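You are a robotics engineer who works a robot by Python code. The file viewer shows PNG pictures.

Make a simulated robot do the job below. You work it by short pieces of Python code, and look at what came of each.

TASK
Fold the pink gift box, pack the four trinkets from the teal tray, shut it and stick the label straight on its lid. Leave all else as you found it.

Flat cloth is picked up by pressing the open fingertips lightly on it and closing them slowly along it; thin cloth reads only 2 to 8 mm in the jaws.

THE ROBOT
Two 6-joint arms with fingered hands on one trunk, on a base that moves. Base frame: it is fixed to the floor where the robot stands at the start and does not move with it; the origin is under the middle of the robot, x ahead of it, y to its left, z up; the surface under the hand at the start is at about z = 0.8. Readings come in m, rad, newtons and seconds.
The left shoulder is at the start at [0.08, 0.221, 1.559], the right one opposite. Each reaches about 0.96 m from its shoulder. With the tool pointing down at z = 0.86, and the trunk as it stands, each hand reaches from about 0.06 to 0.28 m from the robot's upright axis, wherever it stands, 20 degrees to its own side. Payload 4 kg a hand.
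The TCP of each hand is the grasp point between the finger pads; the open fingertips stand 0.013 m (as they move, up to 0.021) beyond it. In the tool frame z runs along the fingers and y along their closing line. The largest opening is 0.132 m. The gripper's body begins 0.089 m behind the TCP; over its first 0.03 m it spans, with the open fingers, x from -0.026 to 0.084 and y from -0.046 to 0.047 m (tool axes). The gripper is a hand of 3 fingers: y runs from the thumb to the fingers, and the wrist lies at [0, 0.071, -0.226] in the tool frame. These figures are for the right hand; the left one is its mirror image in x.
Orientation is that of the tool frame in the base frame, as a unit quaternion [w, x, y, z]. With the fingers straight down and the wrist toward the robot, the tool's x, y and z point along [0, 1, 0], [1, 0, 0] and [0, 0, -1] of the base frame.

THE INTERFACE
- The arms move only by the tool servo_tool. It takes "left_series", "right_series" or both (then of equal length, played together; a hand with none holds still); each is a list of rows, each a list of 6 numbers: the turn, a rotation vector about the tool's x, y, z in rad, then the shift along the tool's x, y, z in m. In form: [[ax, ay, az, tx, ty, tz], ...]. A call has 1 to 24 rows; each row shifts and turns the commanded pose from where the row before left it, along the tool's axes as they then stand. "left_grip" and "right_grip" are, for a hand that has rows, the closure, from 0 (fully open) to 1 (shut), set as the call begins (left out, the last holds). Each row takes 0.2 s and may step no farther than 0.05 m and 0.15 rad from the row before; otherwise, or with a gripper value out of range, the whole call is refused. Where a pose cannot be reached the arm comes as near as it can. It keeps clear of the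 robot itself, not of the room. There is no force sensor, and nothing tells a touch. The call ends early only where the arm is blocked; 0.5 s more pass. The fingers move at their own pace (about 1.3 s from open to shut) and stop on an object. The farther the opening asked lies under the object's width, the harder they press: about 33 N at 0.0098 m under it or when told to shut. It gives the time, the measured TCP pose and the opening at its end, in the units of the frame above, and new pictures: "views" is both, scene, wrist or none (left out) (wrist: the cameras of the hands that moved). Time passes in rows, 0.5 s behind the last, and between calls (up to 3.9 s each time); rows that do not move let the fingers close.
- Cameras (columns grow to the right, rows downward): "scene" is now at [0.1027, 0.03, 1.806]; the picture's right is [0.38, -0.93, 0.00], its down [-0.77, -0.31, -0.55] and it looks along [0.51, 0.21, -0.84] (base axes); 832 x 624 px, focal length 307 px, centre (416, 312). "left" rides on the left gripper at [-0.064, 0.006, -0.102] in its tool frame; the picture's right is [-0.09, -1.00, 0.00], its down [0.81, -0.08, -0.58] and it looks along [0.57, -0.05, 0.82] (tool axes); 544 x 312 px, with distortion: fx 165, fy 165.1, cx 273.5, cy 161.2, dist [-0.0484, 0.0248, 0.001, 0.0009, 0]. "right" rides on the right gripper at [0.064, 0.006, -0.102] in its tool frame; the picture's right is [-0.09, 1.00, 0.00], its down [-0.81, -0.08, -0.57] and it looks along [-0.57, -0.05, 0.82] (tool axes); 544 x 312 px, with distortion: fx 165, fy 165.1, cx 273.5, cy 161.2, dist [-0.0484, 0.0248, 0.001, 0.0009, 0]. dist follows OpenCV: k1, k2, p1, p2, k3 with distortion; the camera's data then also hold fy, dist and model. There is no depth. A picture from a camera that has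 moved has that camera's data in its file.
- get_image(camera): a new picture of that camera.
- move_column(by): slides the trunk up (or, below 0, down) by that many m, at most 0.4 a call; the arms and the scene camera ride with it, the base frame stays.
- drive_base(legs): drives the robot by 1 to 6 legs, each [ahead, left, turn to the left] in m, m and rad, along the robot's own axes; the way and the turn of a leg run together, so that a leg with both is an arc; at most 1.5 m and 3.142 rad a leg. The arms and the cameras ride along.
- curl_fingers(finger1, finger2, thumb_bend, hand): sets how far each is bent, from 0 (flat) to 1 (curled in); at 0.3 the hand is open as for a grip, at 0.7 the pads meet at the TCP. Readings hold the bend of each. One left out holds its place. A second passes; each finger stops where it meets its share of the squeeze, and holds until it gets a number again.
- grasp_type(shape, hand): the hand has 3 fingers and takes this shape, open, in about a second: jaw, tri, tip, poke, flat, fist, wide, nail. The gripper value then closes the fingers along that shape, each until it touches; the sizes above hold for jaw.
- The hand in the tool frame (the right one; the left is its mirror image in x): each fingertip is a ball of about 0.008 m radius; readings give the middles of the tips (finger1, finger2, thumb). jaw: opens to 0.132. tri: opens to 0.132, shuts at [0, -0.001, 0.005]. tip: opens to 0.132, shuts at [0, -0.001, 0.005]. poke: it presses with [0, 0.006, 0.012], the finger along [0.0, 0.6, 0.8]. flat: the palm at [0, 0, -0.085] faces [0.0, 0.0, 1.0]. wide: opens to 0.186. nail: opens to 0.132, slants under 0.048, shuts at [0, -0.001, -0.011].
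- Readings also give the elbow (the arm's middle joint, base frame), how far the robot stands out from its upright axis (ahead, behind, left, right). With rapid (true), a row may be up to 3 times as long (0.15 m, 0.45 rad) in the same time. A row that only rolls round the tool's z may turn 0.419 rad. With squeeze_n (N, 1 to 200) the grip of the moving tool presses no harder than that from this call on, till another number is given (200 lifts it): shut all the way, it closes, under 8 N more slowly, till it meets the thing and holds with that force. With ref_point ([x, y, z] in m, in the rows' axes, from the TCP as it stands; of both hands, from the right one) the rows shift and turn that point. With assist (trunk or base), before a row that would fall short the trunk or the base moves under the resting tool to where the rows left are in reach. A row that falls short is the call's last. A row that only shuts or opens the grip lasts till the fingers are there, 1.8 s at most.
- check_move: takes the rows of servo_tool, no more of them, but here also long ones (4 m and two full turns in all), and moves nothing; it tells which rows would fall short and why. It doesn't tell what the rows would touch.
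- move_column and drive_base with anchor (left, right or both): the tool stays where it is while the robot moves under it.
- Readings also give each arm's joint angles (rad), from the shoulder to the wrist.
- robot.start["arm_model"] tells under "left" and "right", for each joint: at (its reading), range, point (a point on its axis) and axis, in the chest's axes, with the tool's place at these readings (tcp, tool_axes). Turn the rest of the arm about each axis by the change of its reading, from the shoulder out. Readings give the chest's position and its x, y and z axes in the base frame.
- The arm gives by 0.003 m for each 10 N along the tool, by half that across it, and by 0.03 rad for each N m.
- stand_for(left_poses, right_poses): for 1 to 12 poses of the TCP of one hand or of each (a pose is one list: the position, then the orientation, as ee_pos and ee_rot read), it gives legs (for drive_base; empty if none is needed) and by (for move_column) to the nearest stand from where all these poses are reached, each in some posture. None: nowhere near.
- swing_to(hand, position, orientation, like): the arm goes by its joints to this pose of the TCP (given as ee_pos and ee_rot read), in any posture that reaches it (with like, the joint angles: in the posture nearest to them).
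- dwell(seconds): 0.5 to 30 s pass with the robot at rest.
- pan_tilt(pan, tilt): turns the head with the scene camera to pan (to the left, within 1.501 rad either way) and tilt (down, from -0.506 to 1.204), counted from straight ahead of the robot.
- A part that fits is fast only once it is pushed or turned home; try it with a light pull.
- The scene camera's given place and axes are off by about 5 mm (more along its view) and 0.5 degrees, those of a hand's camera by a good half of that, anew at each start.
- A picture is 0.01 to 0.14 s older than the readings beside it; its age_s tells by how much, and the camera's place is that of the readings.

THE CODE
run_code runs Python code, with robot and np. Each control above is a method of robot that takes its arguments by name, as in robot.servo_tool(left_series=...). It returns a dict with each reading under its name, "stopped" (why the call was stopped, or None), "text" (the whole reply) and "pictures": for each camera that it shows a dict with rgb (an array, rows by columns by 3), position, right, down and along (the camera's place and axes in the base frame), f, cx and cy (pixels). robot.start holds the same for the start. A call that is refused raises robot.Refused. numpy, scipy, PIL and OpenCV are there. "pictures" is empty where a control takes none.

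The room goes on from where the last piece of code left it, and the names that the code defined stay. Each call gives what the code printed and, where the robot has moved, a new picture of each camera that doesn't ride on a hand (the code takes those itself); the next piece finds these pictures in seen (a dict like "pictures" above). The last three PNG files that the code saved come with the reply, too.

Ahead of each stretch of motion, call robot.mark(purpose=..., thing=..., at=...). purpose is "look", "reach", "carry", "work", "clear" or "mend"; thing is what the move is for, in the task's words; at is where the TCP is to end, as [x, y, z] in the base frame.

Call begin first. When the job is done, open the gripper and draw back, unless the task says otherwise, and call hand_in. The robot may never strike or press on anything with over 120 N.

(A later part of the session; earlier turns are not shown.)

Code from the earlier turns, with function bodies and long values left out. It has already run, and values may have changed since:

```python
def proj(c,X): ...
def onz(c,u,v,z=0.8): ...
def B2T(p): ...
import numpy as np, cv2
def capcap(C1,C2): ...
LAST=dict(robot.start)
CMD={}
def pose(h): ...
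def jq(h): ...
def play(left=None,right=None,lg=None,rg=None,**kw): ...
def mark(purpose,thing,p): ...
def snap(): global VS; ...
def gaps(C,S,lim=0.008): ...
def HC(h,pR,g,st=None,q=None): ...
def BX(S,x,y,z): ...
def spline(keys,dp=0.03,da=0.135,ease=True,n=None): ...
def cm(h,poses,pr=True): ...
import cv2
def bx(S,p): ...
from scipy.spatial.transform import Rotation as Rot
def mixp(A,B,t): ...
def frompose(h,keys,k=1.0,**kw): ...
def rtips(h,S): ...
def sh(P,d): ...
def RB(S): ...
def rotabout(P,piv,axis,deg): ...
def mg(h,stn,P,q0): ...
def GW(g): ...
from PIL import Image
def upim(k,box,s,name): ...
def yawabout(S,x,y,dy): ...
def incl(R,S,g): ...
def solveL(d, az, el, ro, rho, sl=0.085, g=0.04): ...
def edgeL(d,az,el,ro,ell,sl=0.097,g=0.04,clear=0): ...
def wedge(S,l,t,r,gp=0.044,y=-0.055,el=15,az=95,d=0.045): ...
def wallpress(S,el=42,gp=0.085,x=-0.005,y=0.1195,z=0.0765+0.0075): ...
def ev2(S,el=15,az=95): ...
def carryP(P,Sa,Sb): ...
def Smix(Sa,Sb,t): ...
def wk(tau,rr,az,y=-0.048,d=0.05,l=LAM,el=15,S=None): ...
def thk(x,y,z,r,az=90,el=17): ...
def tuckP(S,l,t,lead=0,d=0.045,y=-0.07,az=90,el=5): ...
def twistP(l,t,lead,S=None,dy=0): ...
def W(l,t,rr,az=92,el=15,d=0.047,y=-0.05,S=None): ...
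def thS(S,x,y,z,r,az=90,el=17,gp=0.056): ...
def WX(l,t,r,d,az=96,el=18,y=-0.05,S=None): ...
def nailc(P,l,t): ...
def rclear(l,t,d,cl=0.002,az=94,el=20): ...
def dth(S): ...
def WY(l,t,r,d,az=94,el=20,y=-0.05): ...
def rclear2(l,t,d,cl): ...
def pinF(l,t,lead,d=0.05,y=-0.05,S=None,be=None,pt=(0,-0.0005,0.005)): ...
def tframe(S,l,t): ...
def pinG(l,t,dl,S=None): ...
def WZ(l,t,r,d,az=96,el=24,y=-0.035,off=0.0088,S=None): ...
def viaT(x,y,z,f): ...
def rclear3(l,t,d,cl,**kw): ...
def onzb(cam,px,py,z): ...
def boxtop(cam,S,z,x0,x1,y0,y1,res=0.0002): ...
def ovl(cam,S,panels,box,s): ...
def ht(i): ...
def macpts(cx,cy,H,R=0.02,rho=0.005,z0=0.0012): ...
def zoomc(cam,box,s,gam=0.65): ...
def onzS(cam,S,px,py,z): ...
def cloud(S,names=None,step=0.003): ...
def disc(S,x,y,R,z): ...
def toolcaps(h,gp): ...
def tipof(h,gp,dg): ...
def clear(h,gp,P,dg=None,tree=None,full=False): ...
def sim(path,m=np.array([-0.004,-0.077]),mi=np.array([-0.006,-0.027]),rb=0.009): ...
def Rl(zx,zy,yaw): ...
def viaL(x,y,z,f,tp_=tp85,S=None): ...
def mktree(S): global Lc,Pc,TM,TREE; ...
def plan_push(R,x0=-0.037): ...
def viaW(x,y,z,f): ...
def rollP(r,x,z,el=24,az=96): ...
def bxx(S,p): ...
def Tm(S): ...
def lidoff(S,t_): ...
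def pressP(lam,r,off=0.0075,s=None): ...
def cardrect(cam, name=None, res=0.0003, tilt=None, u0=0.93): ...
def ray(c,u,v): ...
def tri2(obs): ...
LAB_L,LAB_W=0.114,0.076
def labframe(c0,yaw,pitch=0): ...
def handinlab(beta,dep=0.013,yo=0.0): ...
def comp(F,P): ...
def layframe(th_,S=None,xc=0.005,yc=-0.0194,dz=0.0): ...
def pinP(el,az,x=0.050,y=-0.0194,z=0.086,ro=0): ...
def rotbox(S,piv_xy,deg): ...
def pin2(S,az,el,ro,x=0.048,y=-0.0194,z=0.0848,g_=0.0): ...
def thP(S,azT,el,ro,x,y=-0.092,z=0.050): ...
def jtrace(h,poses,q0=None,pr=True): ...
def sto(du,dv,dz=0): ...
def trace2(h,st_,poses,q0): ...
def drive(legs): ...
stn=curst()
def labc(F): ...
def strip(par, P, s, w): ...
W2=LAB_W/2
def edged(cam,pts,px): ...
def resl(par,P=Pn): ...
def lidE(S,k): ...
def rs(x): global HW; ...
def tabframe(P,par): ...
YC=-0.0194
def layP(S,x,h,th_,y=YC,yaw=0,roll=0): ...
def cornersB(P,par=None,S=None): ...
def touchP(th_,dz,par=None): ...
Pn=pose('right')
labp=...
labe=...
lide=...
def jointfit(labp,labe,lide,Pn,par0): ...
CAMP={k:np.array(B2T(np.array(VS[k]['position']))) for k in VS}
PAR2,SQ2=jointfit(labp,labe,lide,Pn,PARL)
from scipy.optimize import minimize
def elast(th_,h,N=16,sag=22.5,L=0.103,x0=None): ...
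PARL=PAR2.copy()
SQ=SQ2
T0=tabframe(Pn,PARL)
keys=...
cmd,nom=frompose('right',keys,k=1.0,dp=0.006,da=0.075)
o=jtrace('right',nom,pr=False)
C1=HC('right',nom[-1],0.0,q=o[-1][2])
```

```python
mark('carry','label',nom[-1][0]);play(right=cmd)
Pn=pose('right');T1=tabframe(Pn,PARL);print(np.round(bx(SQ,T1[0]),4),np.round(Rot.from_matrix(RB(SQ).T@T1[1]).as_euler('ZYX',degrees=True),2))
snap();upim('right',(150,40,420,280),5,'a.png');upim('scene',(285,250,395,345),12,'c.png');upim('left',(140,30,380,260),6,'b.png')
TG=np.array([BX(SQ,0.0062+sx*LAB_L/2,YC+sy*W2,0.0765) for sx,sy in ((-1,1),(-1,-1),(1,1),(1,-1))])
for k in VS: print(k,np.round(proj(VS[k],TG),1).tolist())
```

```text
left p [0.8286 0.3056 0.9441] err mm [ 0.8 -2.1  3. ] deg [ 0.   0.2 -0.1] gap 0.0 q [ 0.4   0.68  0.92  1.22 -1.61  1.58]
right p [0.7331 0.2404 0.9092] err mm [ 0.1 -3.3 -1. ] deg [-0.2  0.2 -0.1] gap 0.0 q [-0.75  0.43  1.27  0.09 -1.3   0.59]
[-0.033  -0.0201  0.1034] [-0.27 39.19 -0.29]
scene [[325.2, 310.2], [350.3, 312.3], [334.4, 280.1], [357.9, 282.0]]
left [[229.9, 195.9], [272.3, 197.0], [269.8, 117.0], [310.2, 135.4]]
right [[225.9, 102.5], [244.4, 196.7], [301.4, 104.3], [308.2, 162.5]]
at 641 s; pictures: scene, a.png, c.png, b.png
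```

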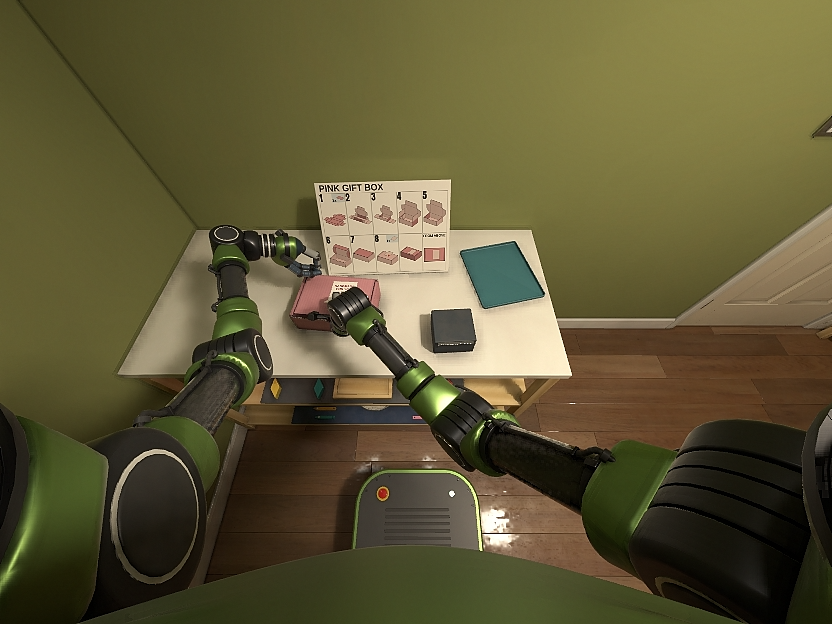

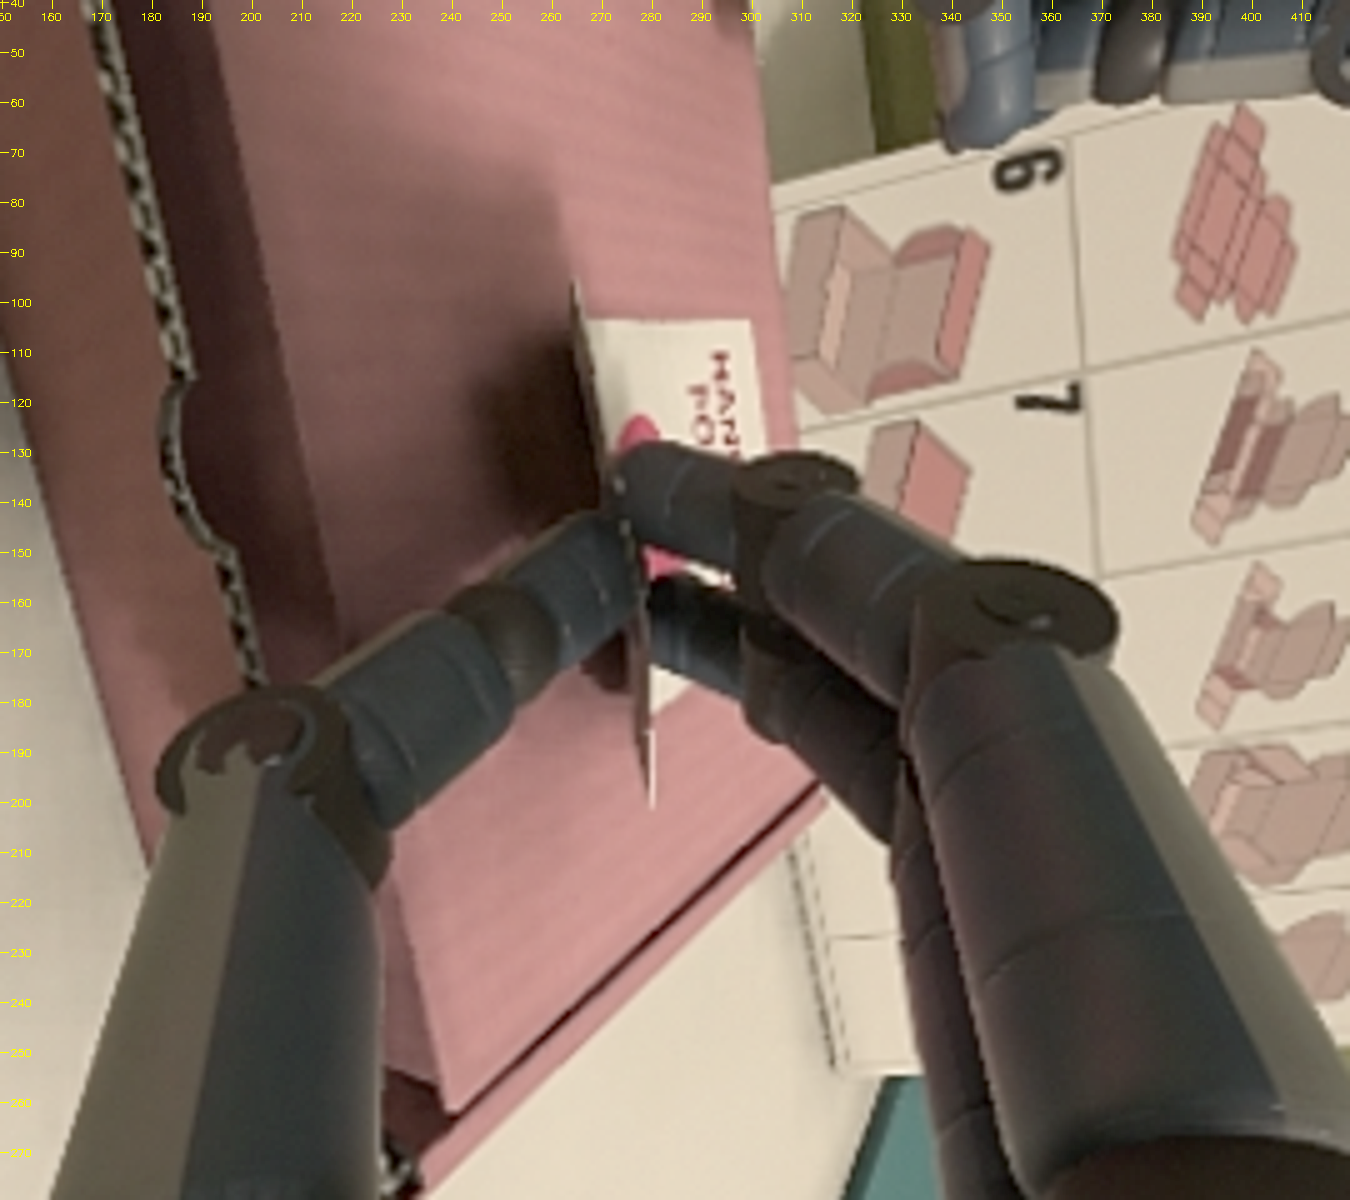

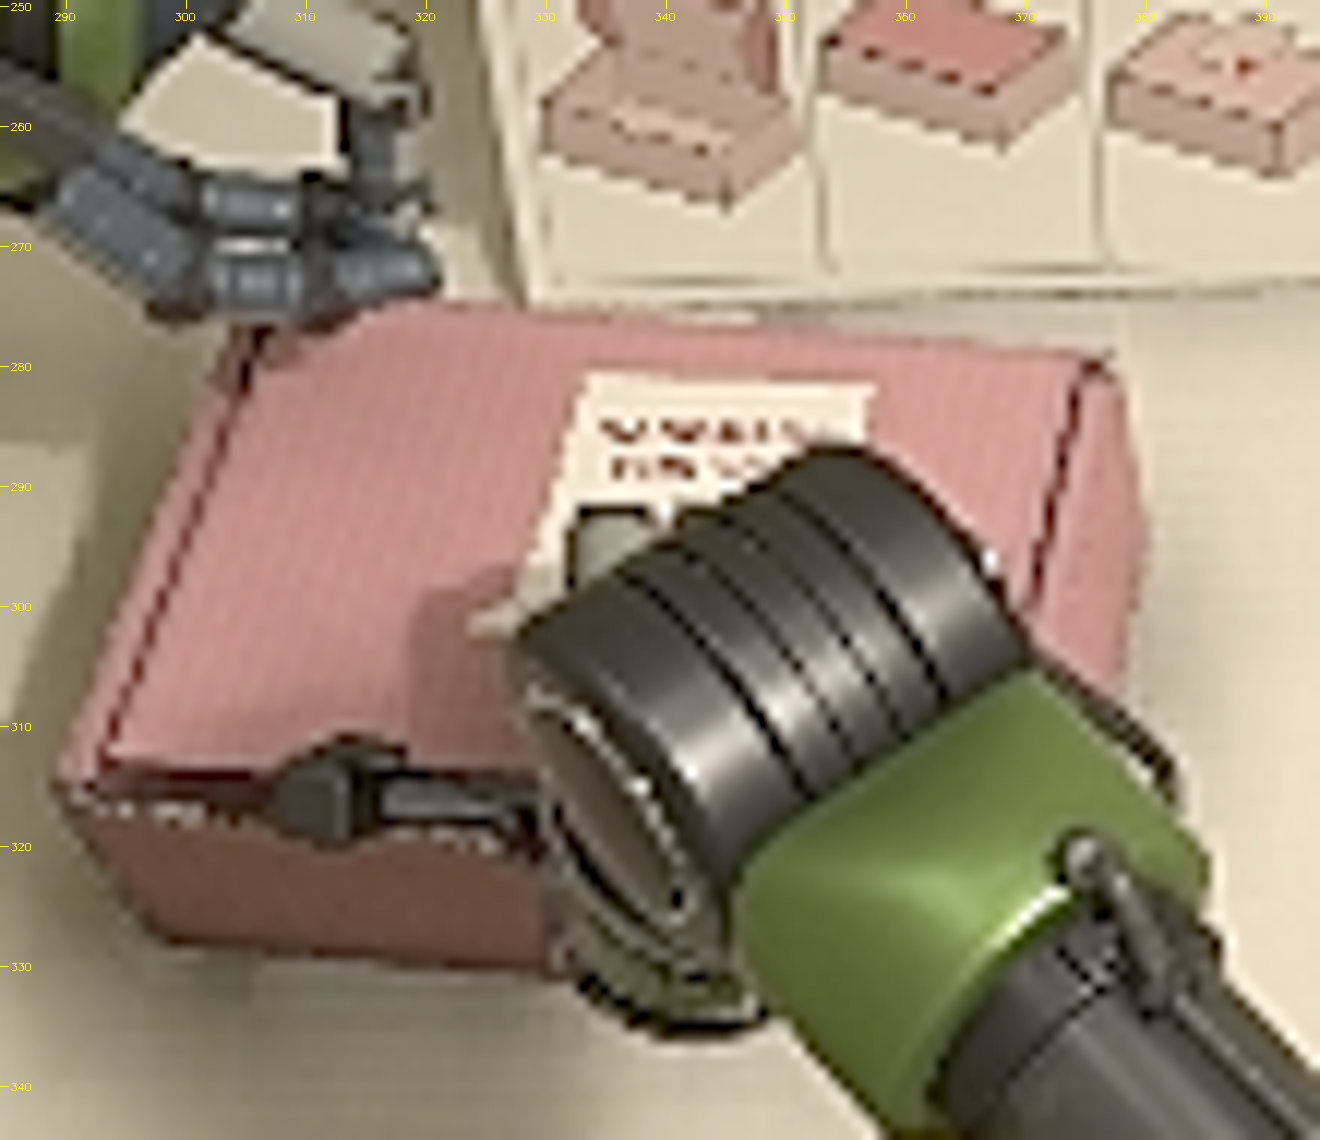

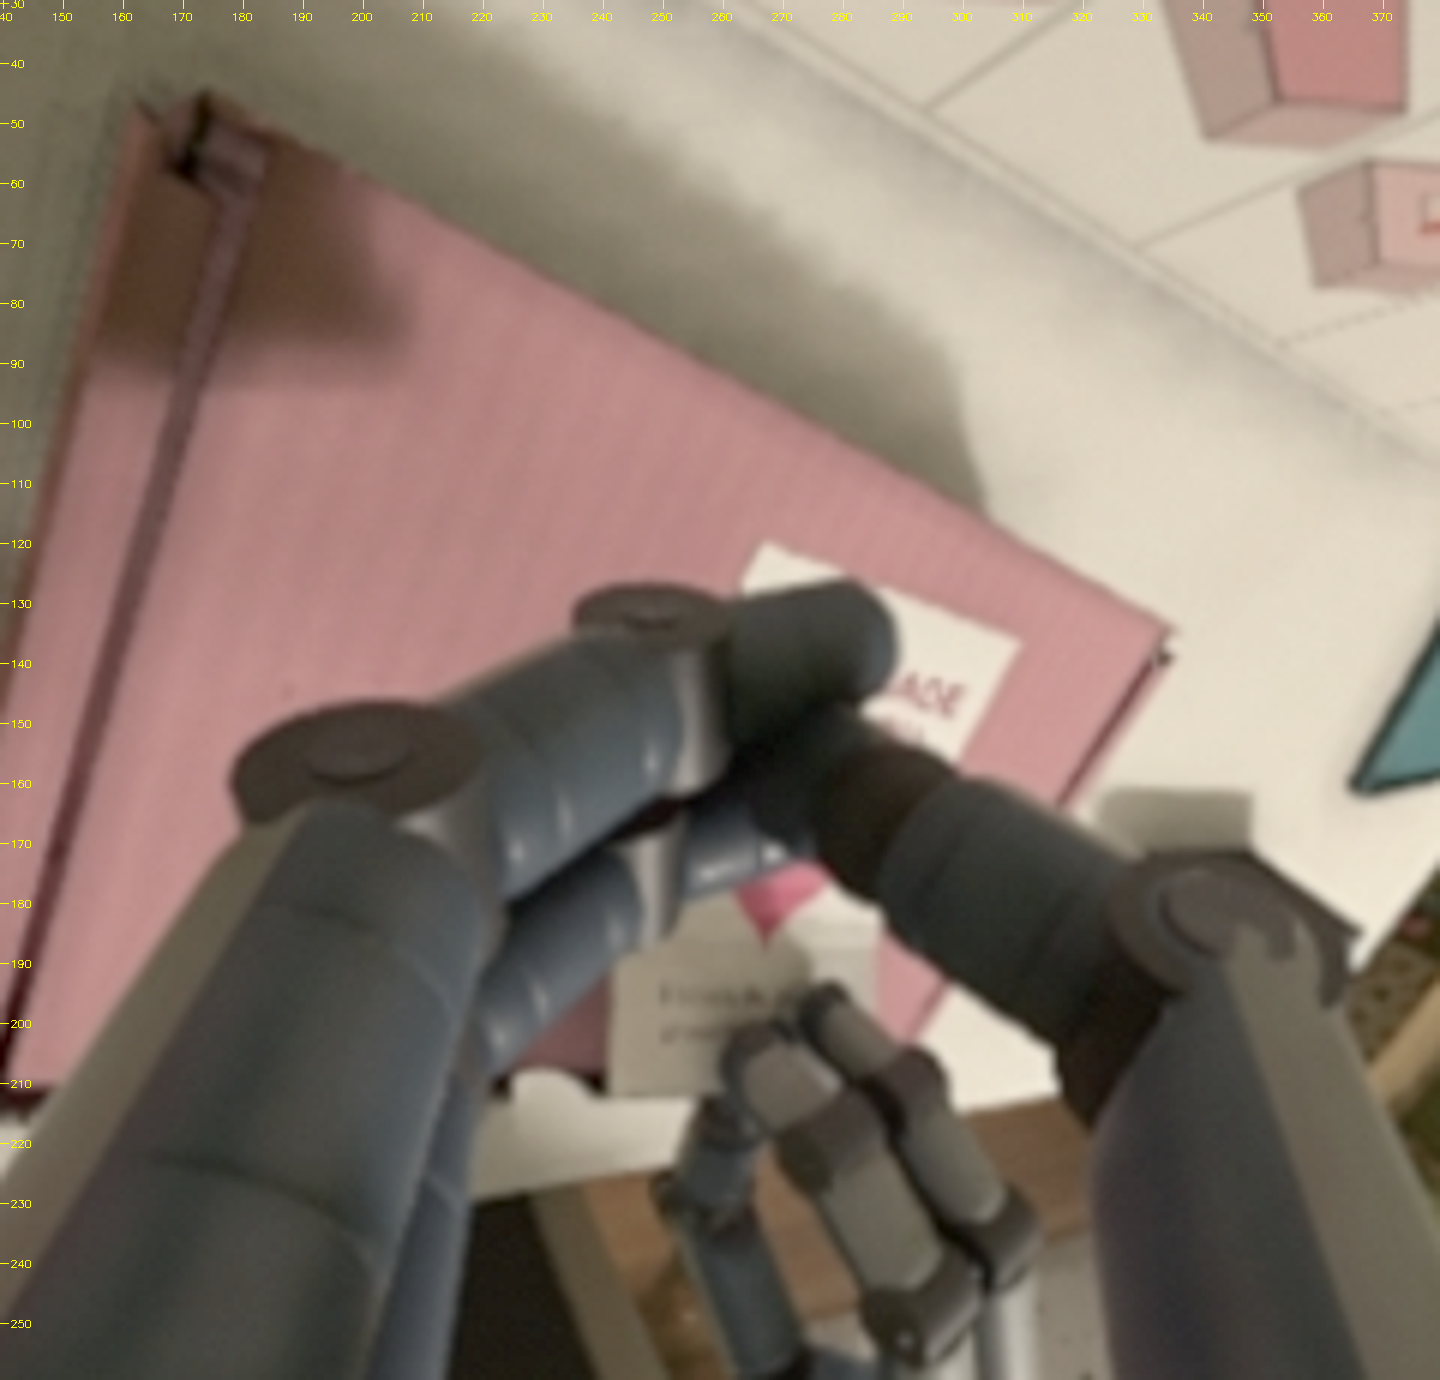

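```python
def subedge(cam,a,b,n=14,w=3.0):
    # sub-pixel edge points between pixels a and b
    im=cam['rgb'].astype(np.float32);gch=cv2.GaussianBlur(im[...,1]+im[...,2],(0,0),0.5);a=np.array(a,float);b=np.array(b,float);t=(b-a)/np.linalg.norm(b-a);nn=np.array([-t[1],t[0]]);o=[]
    from scipy.ndimage import map_coordinates
    for s in np.linspace(0,1,n):
        ds=np.arange(-w,w+0.01,0.1);P=a+(b-a)*s+ds[:,None]*nn;vv=map_coordinates(gch,[P[:,1],P[:,0]],order=3);gr=np.abs(np.gradient(vv));k=gr>0.6*gr.max()
        o.append(a+(b-a)*s+nn*(ds[k]*gr[k]).sum()/gr[k].sum())
    return np.array(o)
def linB(cam,a,b,z=0.0767,**kw):
    E=subedge(cam,a,b,**kw);B=np.array([bx(SQ,onz(cam,p[0],p[1],SQ['z']+z))[:2] for p in E]);m=B.mean(0);d=np.linalg.svd(B-m)[2][0];ang=np.degrees(np.arctan2(d[1],d[0]));ang=(ang+45)%90-45
    return np.round(m,4),round(float(ang),2)
L_,R_,S_=VS['left'],VS['right'],VS['scene']
for nm,cam,p in (('FL',L_,(267.2,119.8)),('FR',L_,(309.8,136.2)),('FL',S_,(333.6,280.3)),('FR',S_,(357.7,281.6)),('FL',R_,(299.6,103.5))): print(nm,np.round(bx(SQ,onz(cam,*p,SQ['z']+0.0767)),4))
print('left: lab far',linB(L_,(290,128.6),(307,135.2),w=2),linB(L_,(269,120.5),(276,123.2),w=2),'lab right',linB(L_,(308.5,139),(300.5,156),w=2.5),'lid back',linB(L_,(200,59.5),(330,131)),'lid front',linB(L_,(227,207.7),(236,207.7),w=2))
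print('right: lab left',linB(R_,(272,103.3),(297,103.5),w=2),'lab far',linB(R_,(300,106),(303,127),w=2),'lid back',linB(R_,(300,45),(309,128),w=2,z=0.0758),'lid front',linB(R_,(194,50),(217,162),z=0.077),'lid right',linB(R_,(243,259),(310,197),w=2))
print('scene: far',linB(S_,(336,280.4),(355,281.5),w=2),'left',linB(S_,(333,282),(330.3,292),w=2),'lid back',linB(S_,(323,274.7),(372,278.7),w=2))
```

```text
FL [0.0591 0.0191 0.0767]
FR [ 0.0618 -0.0592  0.0767]
FL [0.0631 0.0214 0.0767]
FR [ 0.0656 -0.056   0.0767]
FL [0.0612 0.0198 0.0767]
left: lab far (array([ 0.0606, -0.0349]), 1.57) (array([0.059 , 0.0111]), 2.39) lab right (array([ 0.0438, -0.0606]), 4.55) lid back (array([0.0812, 0.0232]), 0.17) lid front (array([-0.0753,  0.0053]), -11.37)
right: lab left (array([0.0287, 0.0191]), 1.22) lab far (array([0.0614, 0.0036]), 1.55) lid back (array([0.0817, 0.0419]), -1.19) lid front (array([-0.0678,  0.0154]), -0.21) lid right (array([-0.0111, -0.1085]), 1.25)
scene: far (array([ 0.063 , -0.0171]), 2.48) left (array([0.0363, 0.0203]), 5.22) lid back (array([ 0.0848, -0.0188]), -0.86)
at 641 s; pictures: none, as the robot has not moved
```

```python
GP=0.012
PL,_=pin2(SQ,112,62,180,x=0.043,z=0.0767+0.008,g_=GP);LP=sh(PL,[0,0,0.012])
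cmdL,nomL=frompose('left',[sh(mixp(pose('left'),LP,0.6),[0,0,0.004]),LP],k=1.0,dp=0.022,da=0.1);n=len(cmdL);print(n)
C0=CMD['right'];piv=BX(SQ,0.055,YC,0.08)
cmdR=[rotabout(C0,piv,np.array([0,0,1.]),-1.7*min(1,(i+1)/3)) for i in range(n)]
oL=jtrace('left',nomL,pr=False);C2=HC('left',LP,GP,q=oL[-1][2]);print(min(x[0] for x in oL),gaps(C2,SQ,0.025),capcap(HC('right',pose('right'),0.0,q=np.array(jq('right'))),C2))
if cm('left',cmdL):
    mark('reach','label',LP[0]);play(left=cmdL,right=cmdR,lg=GW(GP))
    print(LAST['left_fingertips'],rtips('left',SQ))
    snap();upim('right',(150,40,420,280),5,'a.png');upim('scene',(285,250,395,345),12,'c.png');upim('left',(120,20,400,270),5,'b.png')
```

```text
5
0.40494914042236907 {('f11', 'lid'): np.float64(0.023618577200582046), ('f12', 'lid'): np.float64(0.011957875834368751), ('f21', 'lid'): np.float64(0.023324500293517493), ('f22', 'lid'): np.float64(0.011663798927304198)} (np.float64(0.038), 'f12', 'f21')
   CM: every row is in reach
left p [0.8166 0.2289 0.9109] err mm [ 0.4 -0.6  3.2] deg [-0.3  0.1  0.1] gap 0.013 q [ 0.27  0.6   0.97  1.19 -1.56  1.57]
right p [0.7338 0.2432 0.9084] err mm [ 0.5 -3.3 -1.8] deg [ 0.  -0.2  0.1] gap 0.0 q [-0.76  0.44  1.25  0.07 -1.28  0.63]
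[[-0.0133, 0.0127, 0.0051], [0.0122, 0.0138, 0.0047], [-0.0001, -0.0149, 0.0042]] [array([ 0.0552, -0.0141,  0.0989]), array([ 0.0311, -0.0227,  0.0988]), array([ 0.052 , -0.0412,  0.1127])]
at 643 s; pictures: scene, a.png, c.png, b.png
```

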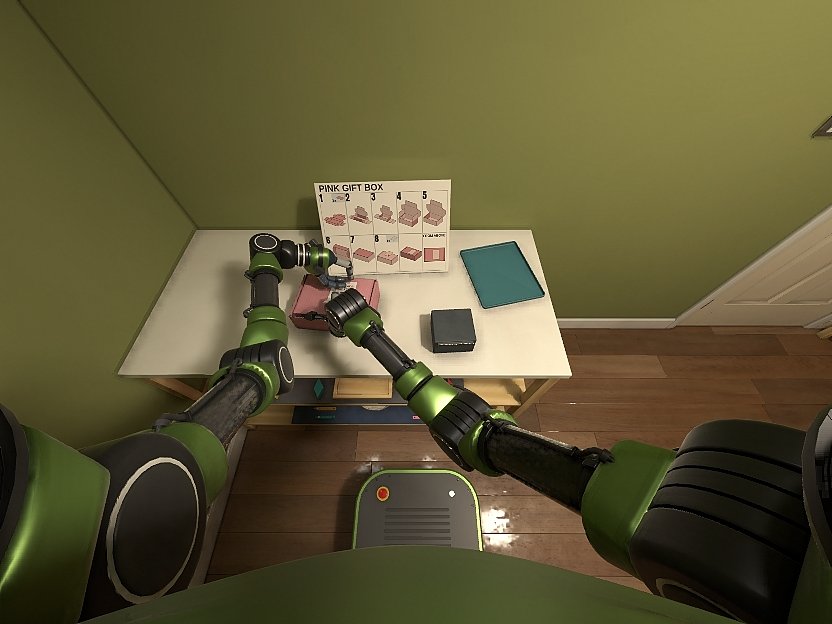

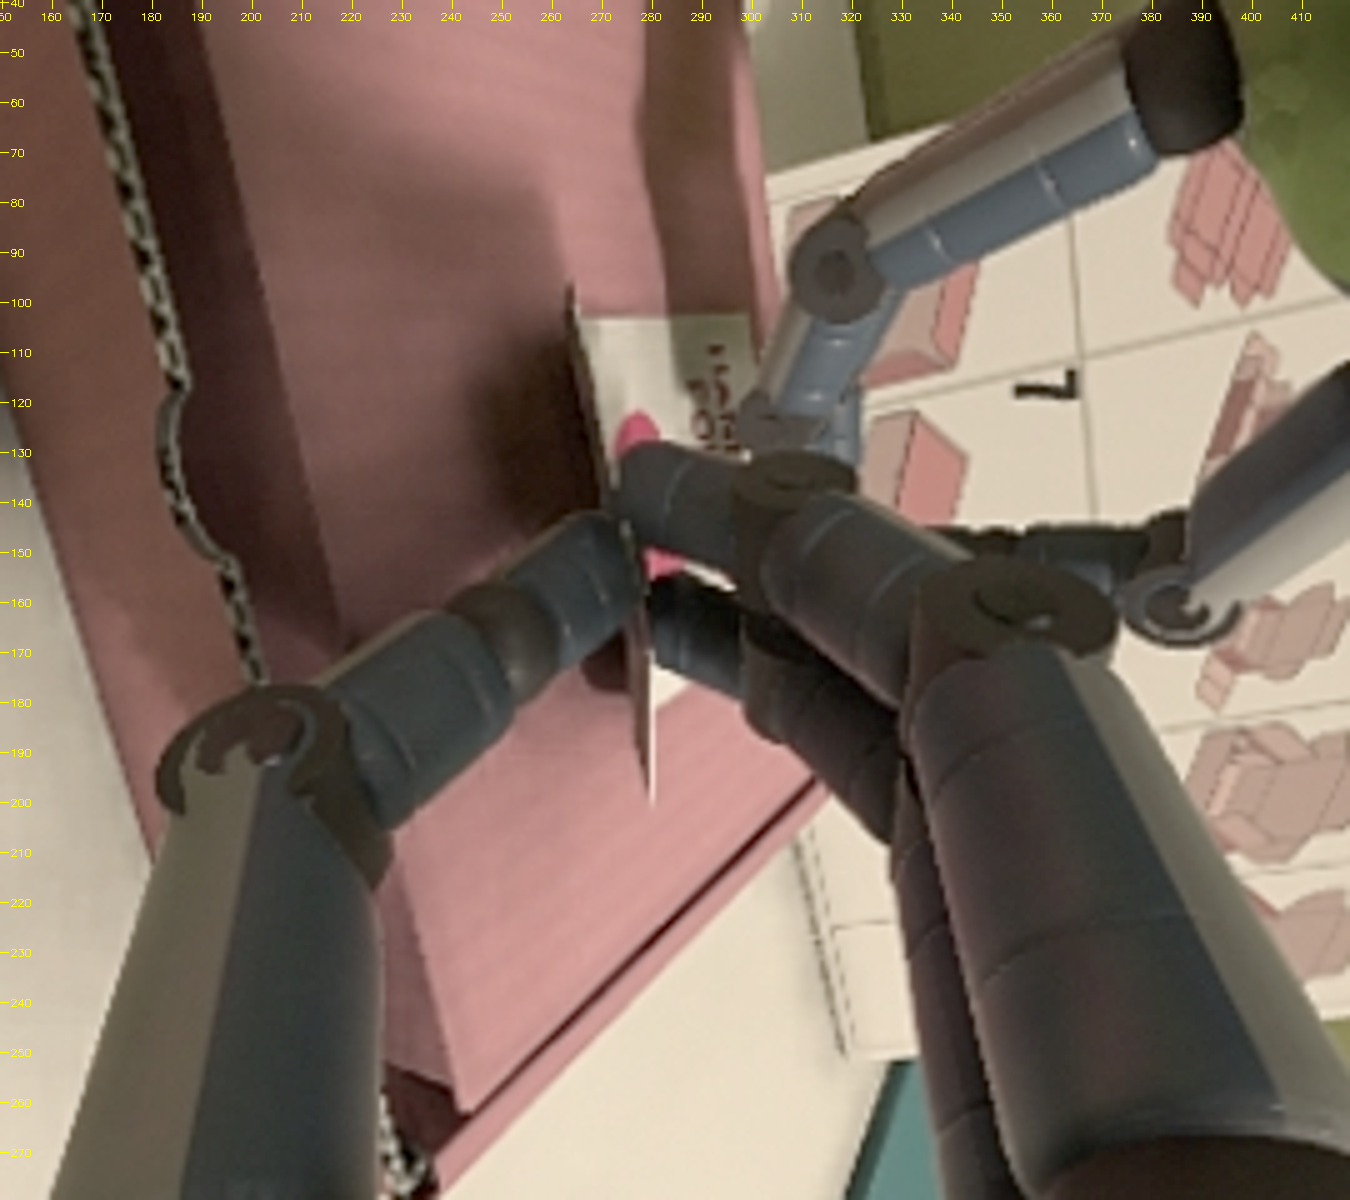

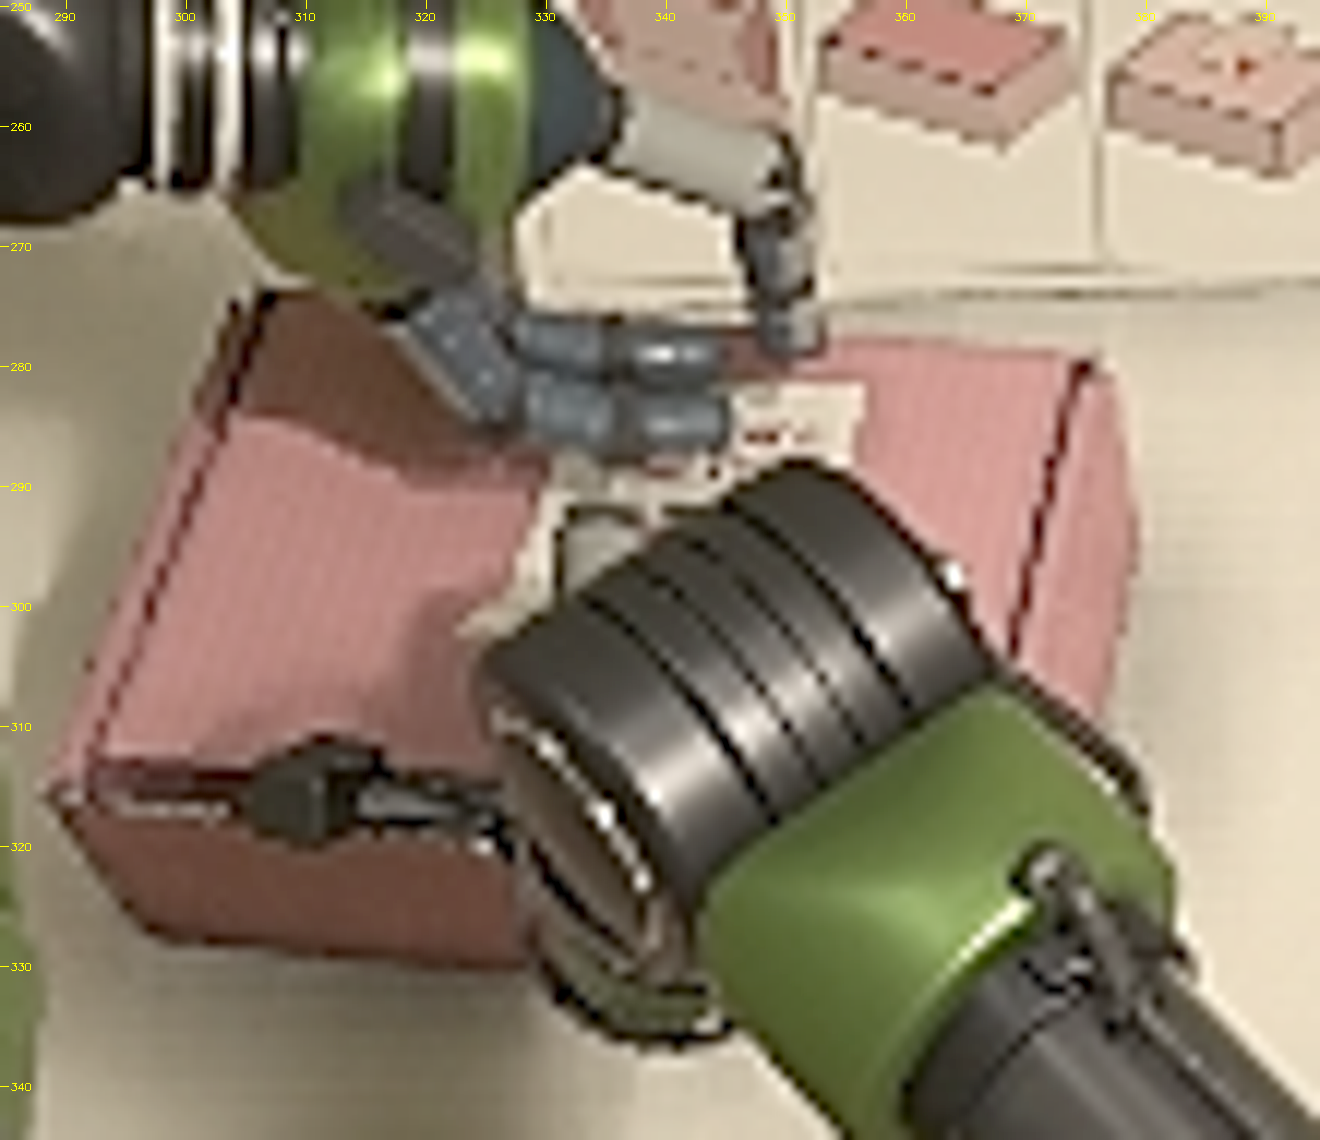

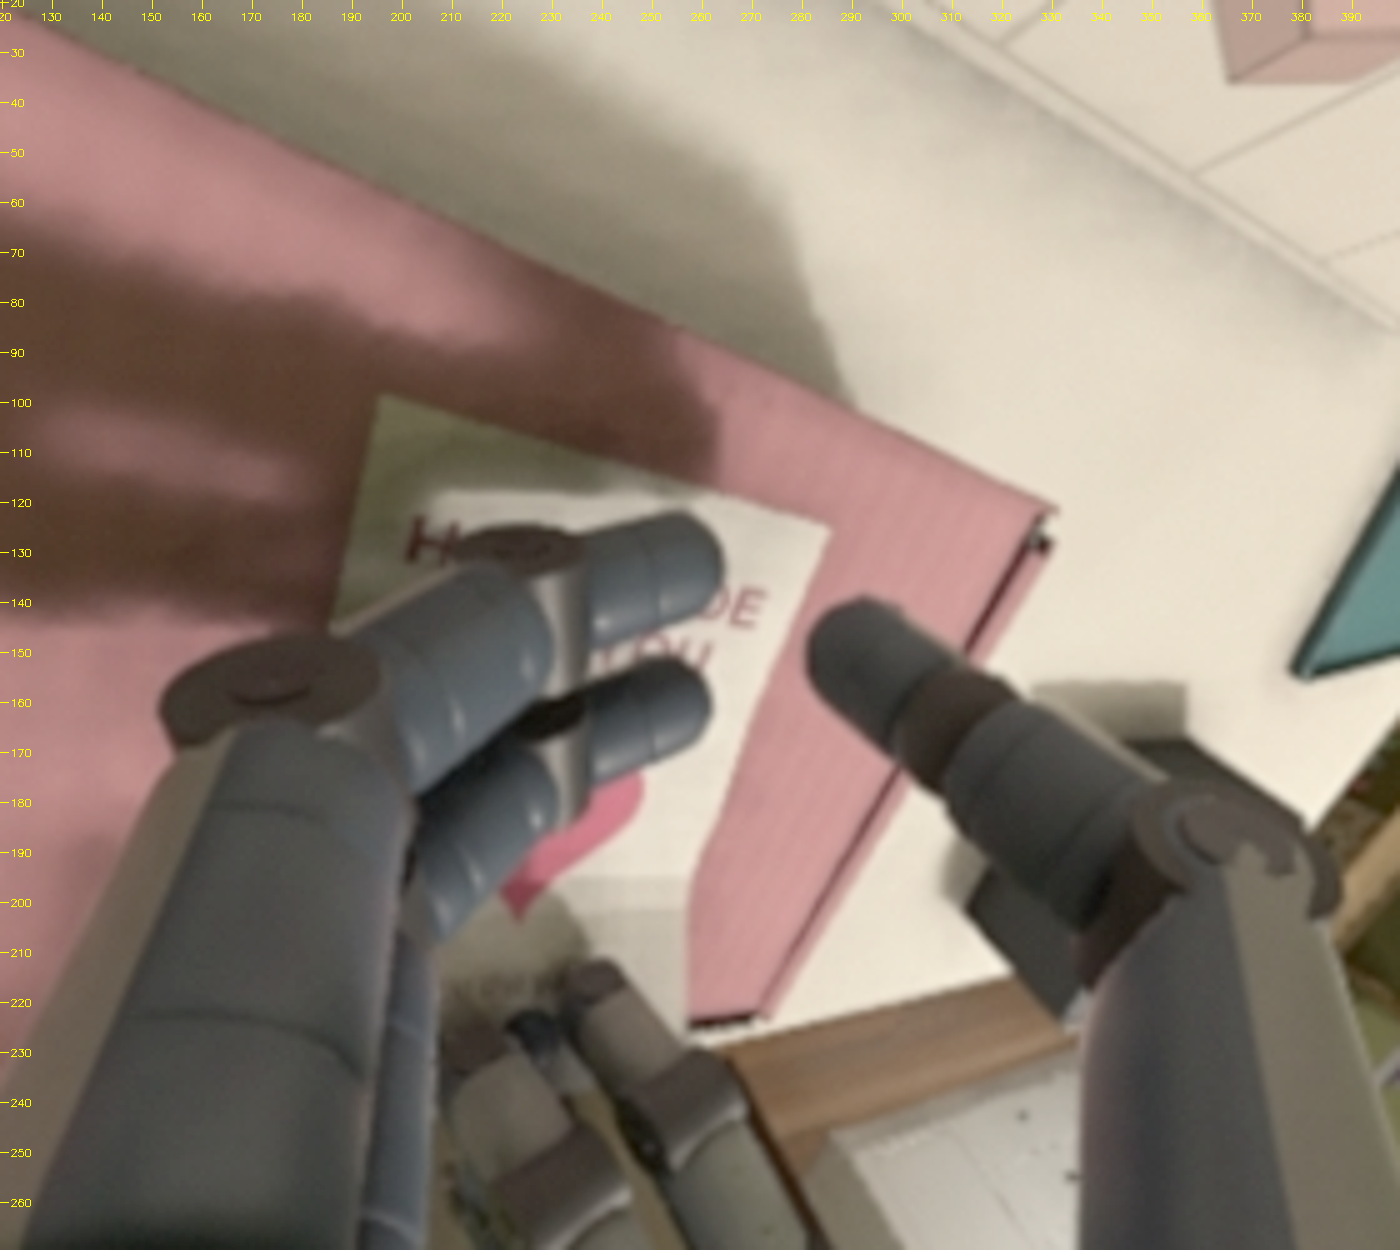

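```python
L_,R_,S_=VS['left'],VS['right'],VS['scene']
print('left: lab far',linB(L_,(199,99),(283,123.8),w=2.5),'lab right',linB(L_,(284.5,128),(263,184),w=2.5),'lab left',linB(L_,(195,101),(186,141),w=2.5))
print('lid back',linB(L_,(130,27.5),(322,117.5),z=0.0762),'lid right',linB(L_,(322.5,130),(314,145),w=2.2),linB(L_,(298,173),(272,218),w=2.0))
for nm,p in (('FL',(195.5,98)),('FR',(286.3,124.6))): print(nm,np.round(bx(SQ,onz(L_,*p,SQ['z']+0.0767)),4))
Image.fromarray(boxtop(L_,SQ,0.0767,-0.08,0.095,-0.13,0.13,res=0.00022)).save('a.png')
```

```text
left: lab far (array([ 0.0609, -0.0117]), 1.21) lab right (array([ 0.0278, -0.0579]), 5.49) lab left (array([0.0441, 0.0224]), 1.61)
lid back (array([ 0.0823, -0.0011]), 0.03) lid right (array([ 0.0604, -0.1065]), 2.31) (array([-0.0269, -0.1076]), 0.83)
FL [0.0602 0.0229 0.0767]
FR [ 0.0626 -0.0554  0.0767]
at 643 s; pictures: a.png
```

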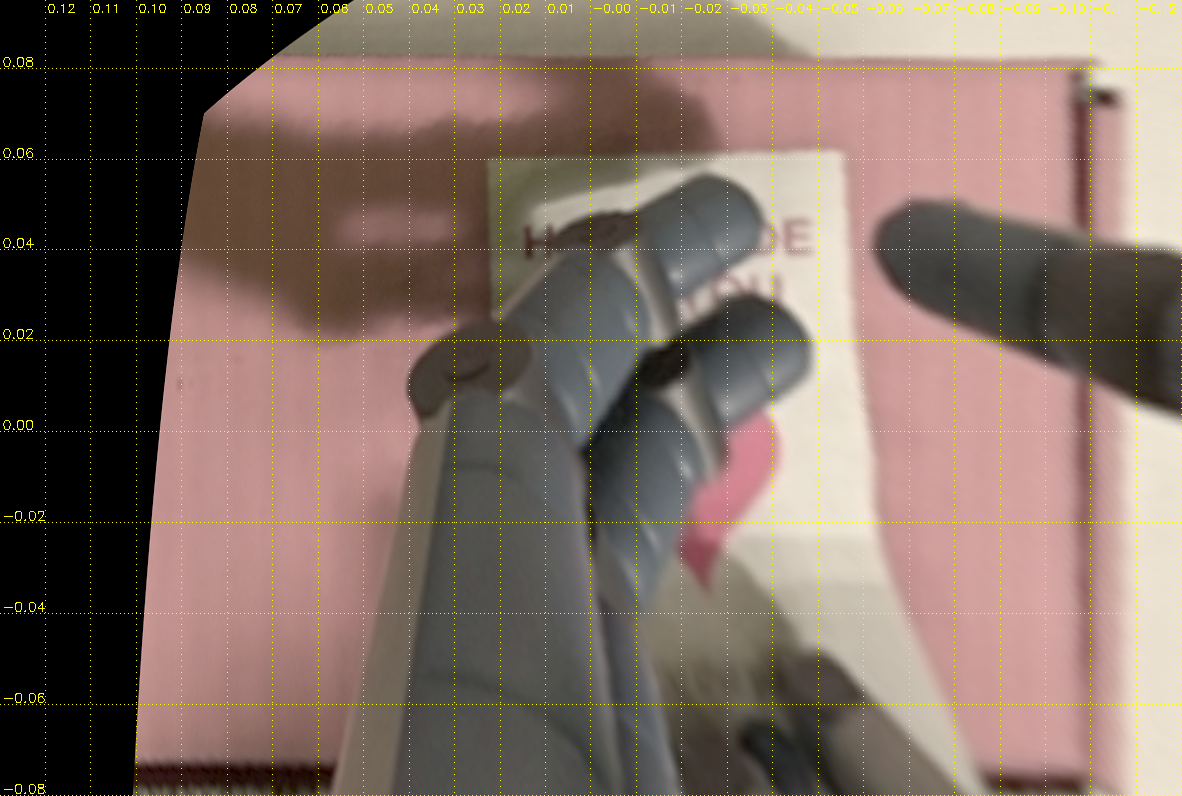

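```python
SQ.update(v=SQ['v']+0.0025)
zt=np.mean([t[2] for t in rtips('left',SQ)[:2]]);dz=zt-0.0847+0.002;print(zt,dz)
C0=CMD['left'];mark('work','label',pose('left')[0]-np.array([0,0,dz-0.002]))
play(left=[sh(C0,[0,0,-dz*t]) for t in (0.4,0.72,0.9,1.0)])
print(rtips('left',SQ),LAST['left_fingertips'])
snap();upim('right',(150,40,420,280),5,'a.png');upim('left',(120,20,400,270),5,'b.png')
```

```text
0.09885 0.016149999999999998
left p [0.8159 0.2287 0.8961] err mm [-0.3 -0.8  4.5] deg [-0.3  0.1  0.1] gap 0.012 q [ 0.27  0.61  0.9   1.19 -1.54  1.52]
right p [0.7337 0.2431 0.9085] err mm [ 0.4 -3.4 -1.7] deg [ 0.1 -0.1 -0.1] gap 0.0 q [-0.76  0.44  1.25  0.07 -1.28  0.63]
[array([ 0.0535, -0.0177,  0.0855]), array([ 0.0313, -0.0265,  0.0843]), array([ 0.0516, -0.044 ,  0.0979])] [[-0.0118, 0.0118, 0.004], [0.0121, 0.0125, 0.005], [-0.0001, -0.0149, 0.0042]]
at 644 s; pictures: scene, a.png, b.png
```

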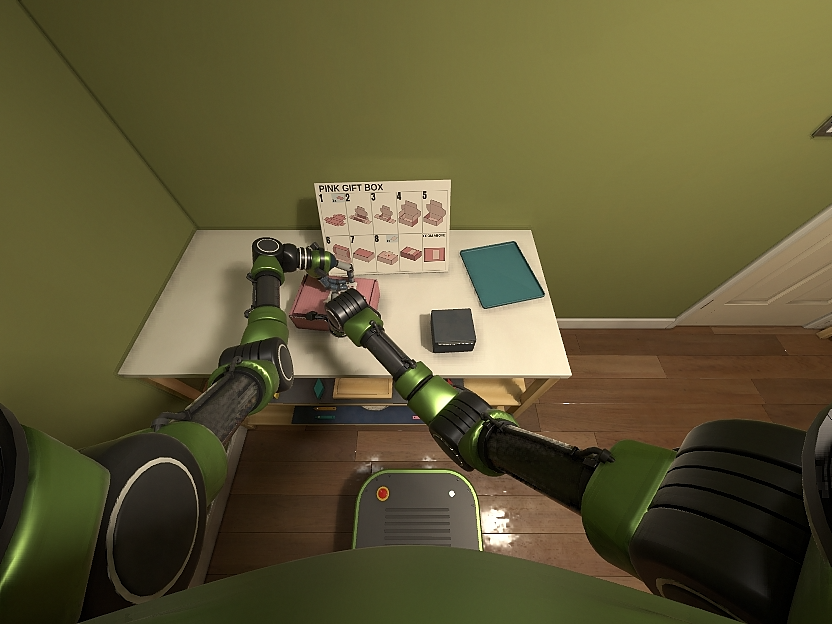

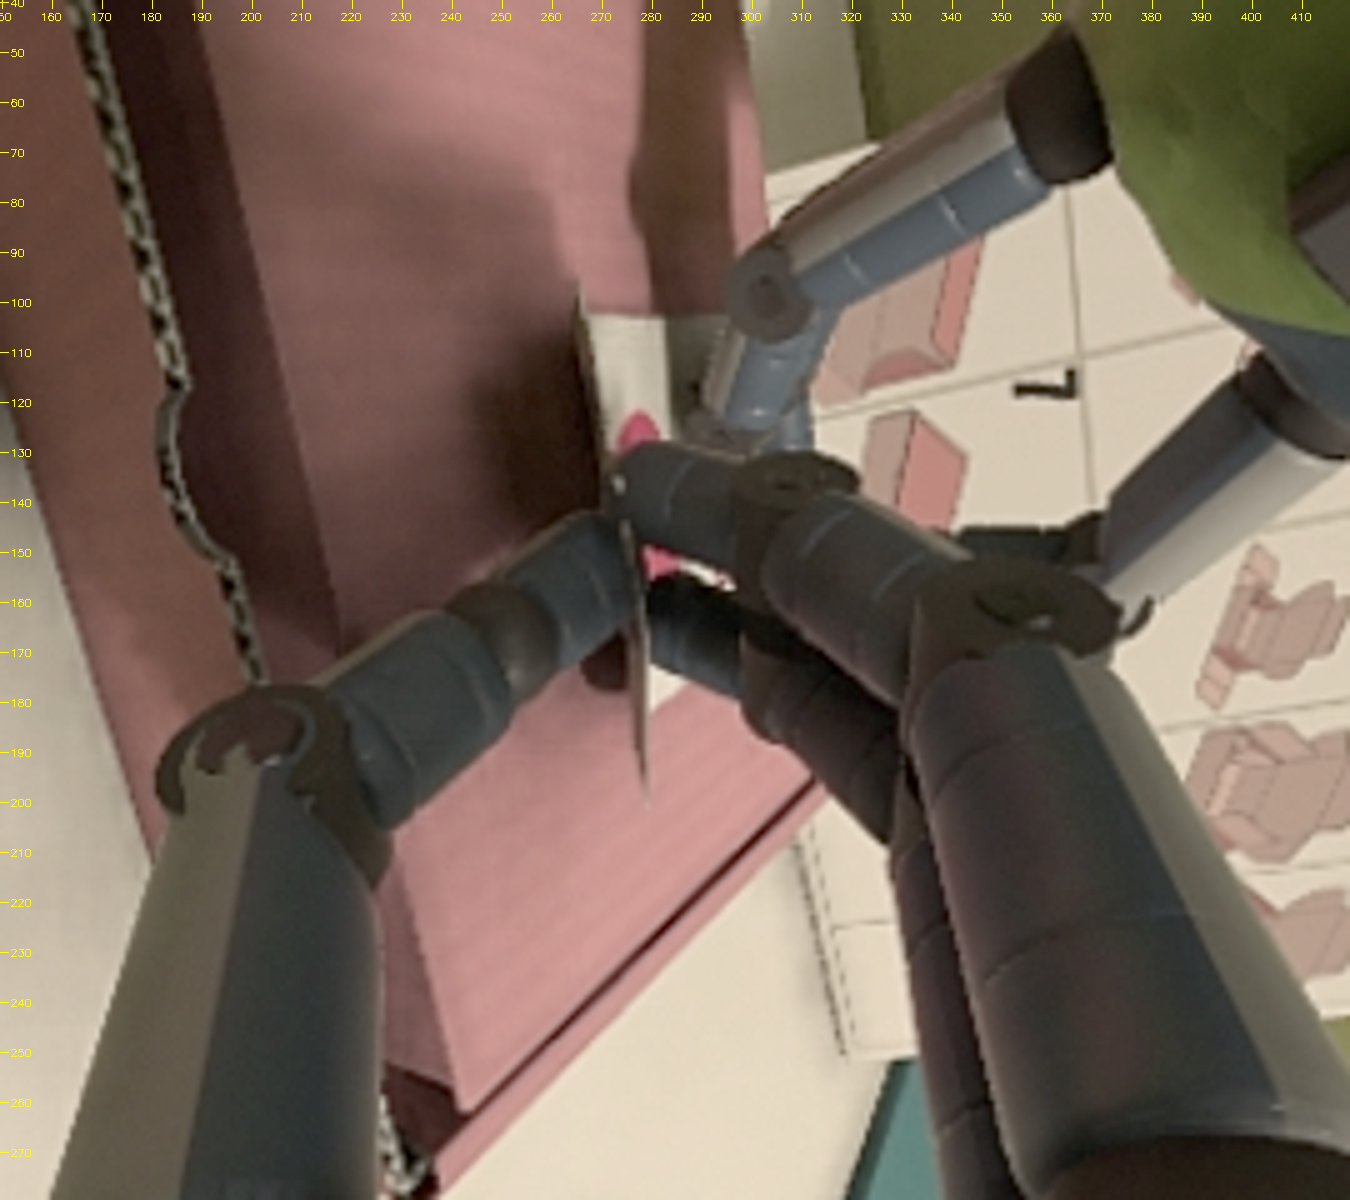

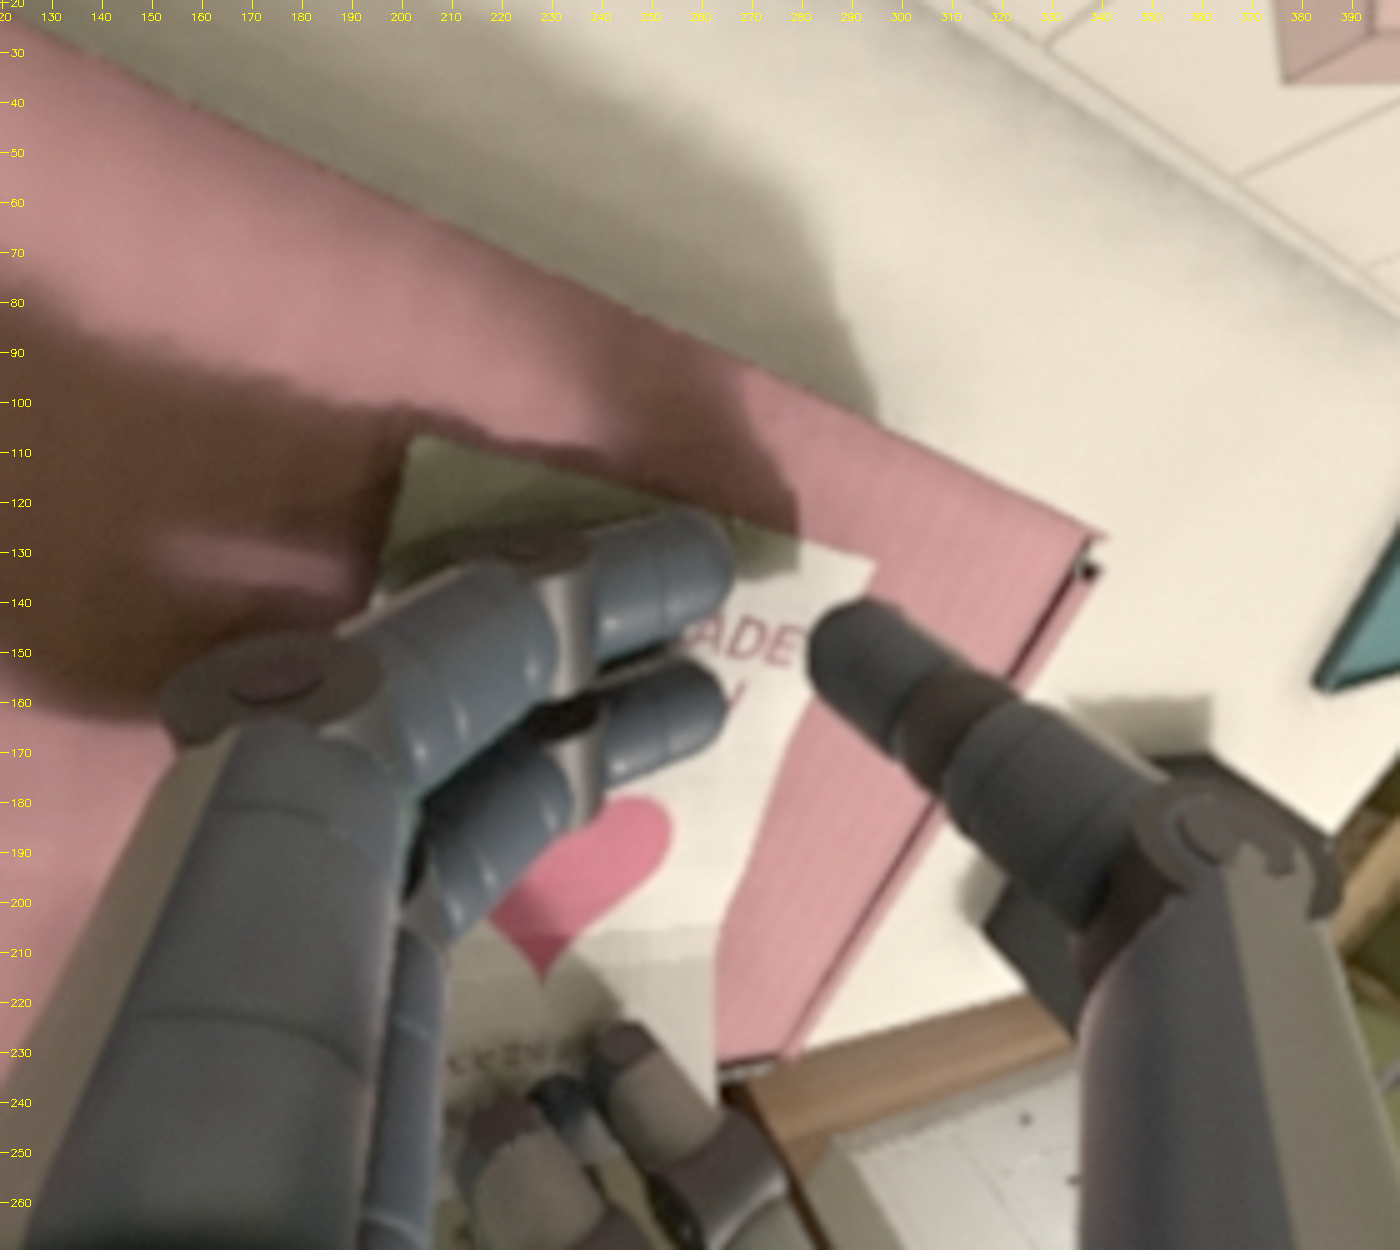

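```python
Pn=pose('right');zt_,yt_=Pn[1][:,2],Pn[1][:,1]
K0=(Pn[0]+0.003*yt_,Pn[1]);K1=(Pn[0]+0.004*yt_-0.022*zt_,Pn[1]);K2=(Pn[0]-0.055*zt_+np.array([-0.008,-0.01,0]),Pn[1]);K3=(np.array([0.625,0.115,0.975]),Pn[1])
c1,n1=frompose('right',[K0],k=1.0,n=2,ease=False)
e=CMD['right'][0]-Pn[0];n2=spline([K0,K1,K2,K3],dp=0.026);n2=[mixp(K0,K1,0.25)]+n2;cmd=c1+[sh(P,e) for P in n2]
o=jtrace('right',n1+n2,pr=False);print(len(cmd),min(x[0] for x in o))
for P,x in list(zip(n1+n2,o))[:6]: print({k:round(float(v),4) for k,v in gaps(HC('right',P,0.011,q=x[2]),SQ,0.008).items()},end=' ')
if cm('right',cmd):
    mark('clear','label',K3[0]);play(right=cmd,rg=GW(0.011))
    snap();upim('right',(60,0,460,312),4,'a.png');upim('left',(120,20,400,270),5,'b.png');upim('scene',(285,250,395,345),12,'c.png')
```

```text
12 0.3776276340036977
{('th1', 'lid'): 0.0055, ('th2', 'lid'): 0.007} {('th1', 'lid'): 0.0067} {} {} {} {}    CM: every row is in reach
left p [0.8165 0.2288 0.8972] err mm [ 0.3 -0.7  5.6] deg [-0.2 -0.   0. ] gap 0.0133 q [ 0.27  0.61  0.9   1.19 -1.54  1.52]
right p [0.6229 0.115  0.9767] err mm [-1.7 -3.4  0. ] deg [-0.1 -0.   0.1] gap 0.0117 q [-0.72  0.03  2.01  0.09 -1.64  0.61]
at 647 s; pictures: scene, a.png, b.png, c.png
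```

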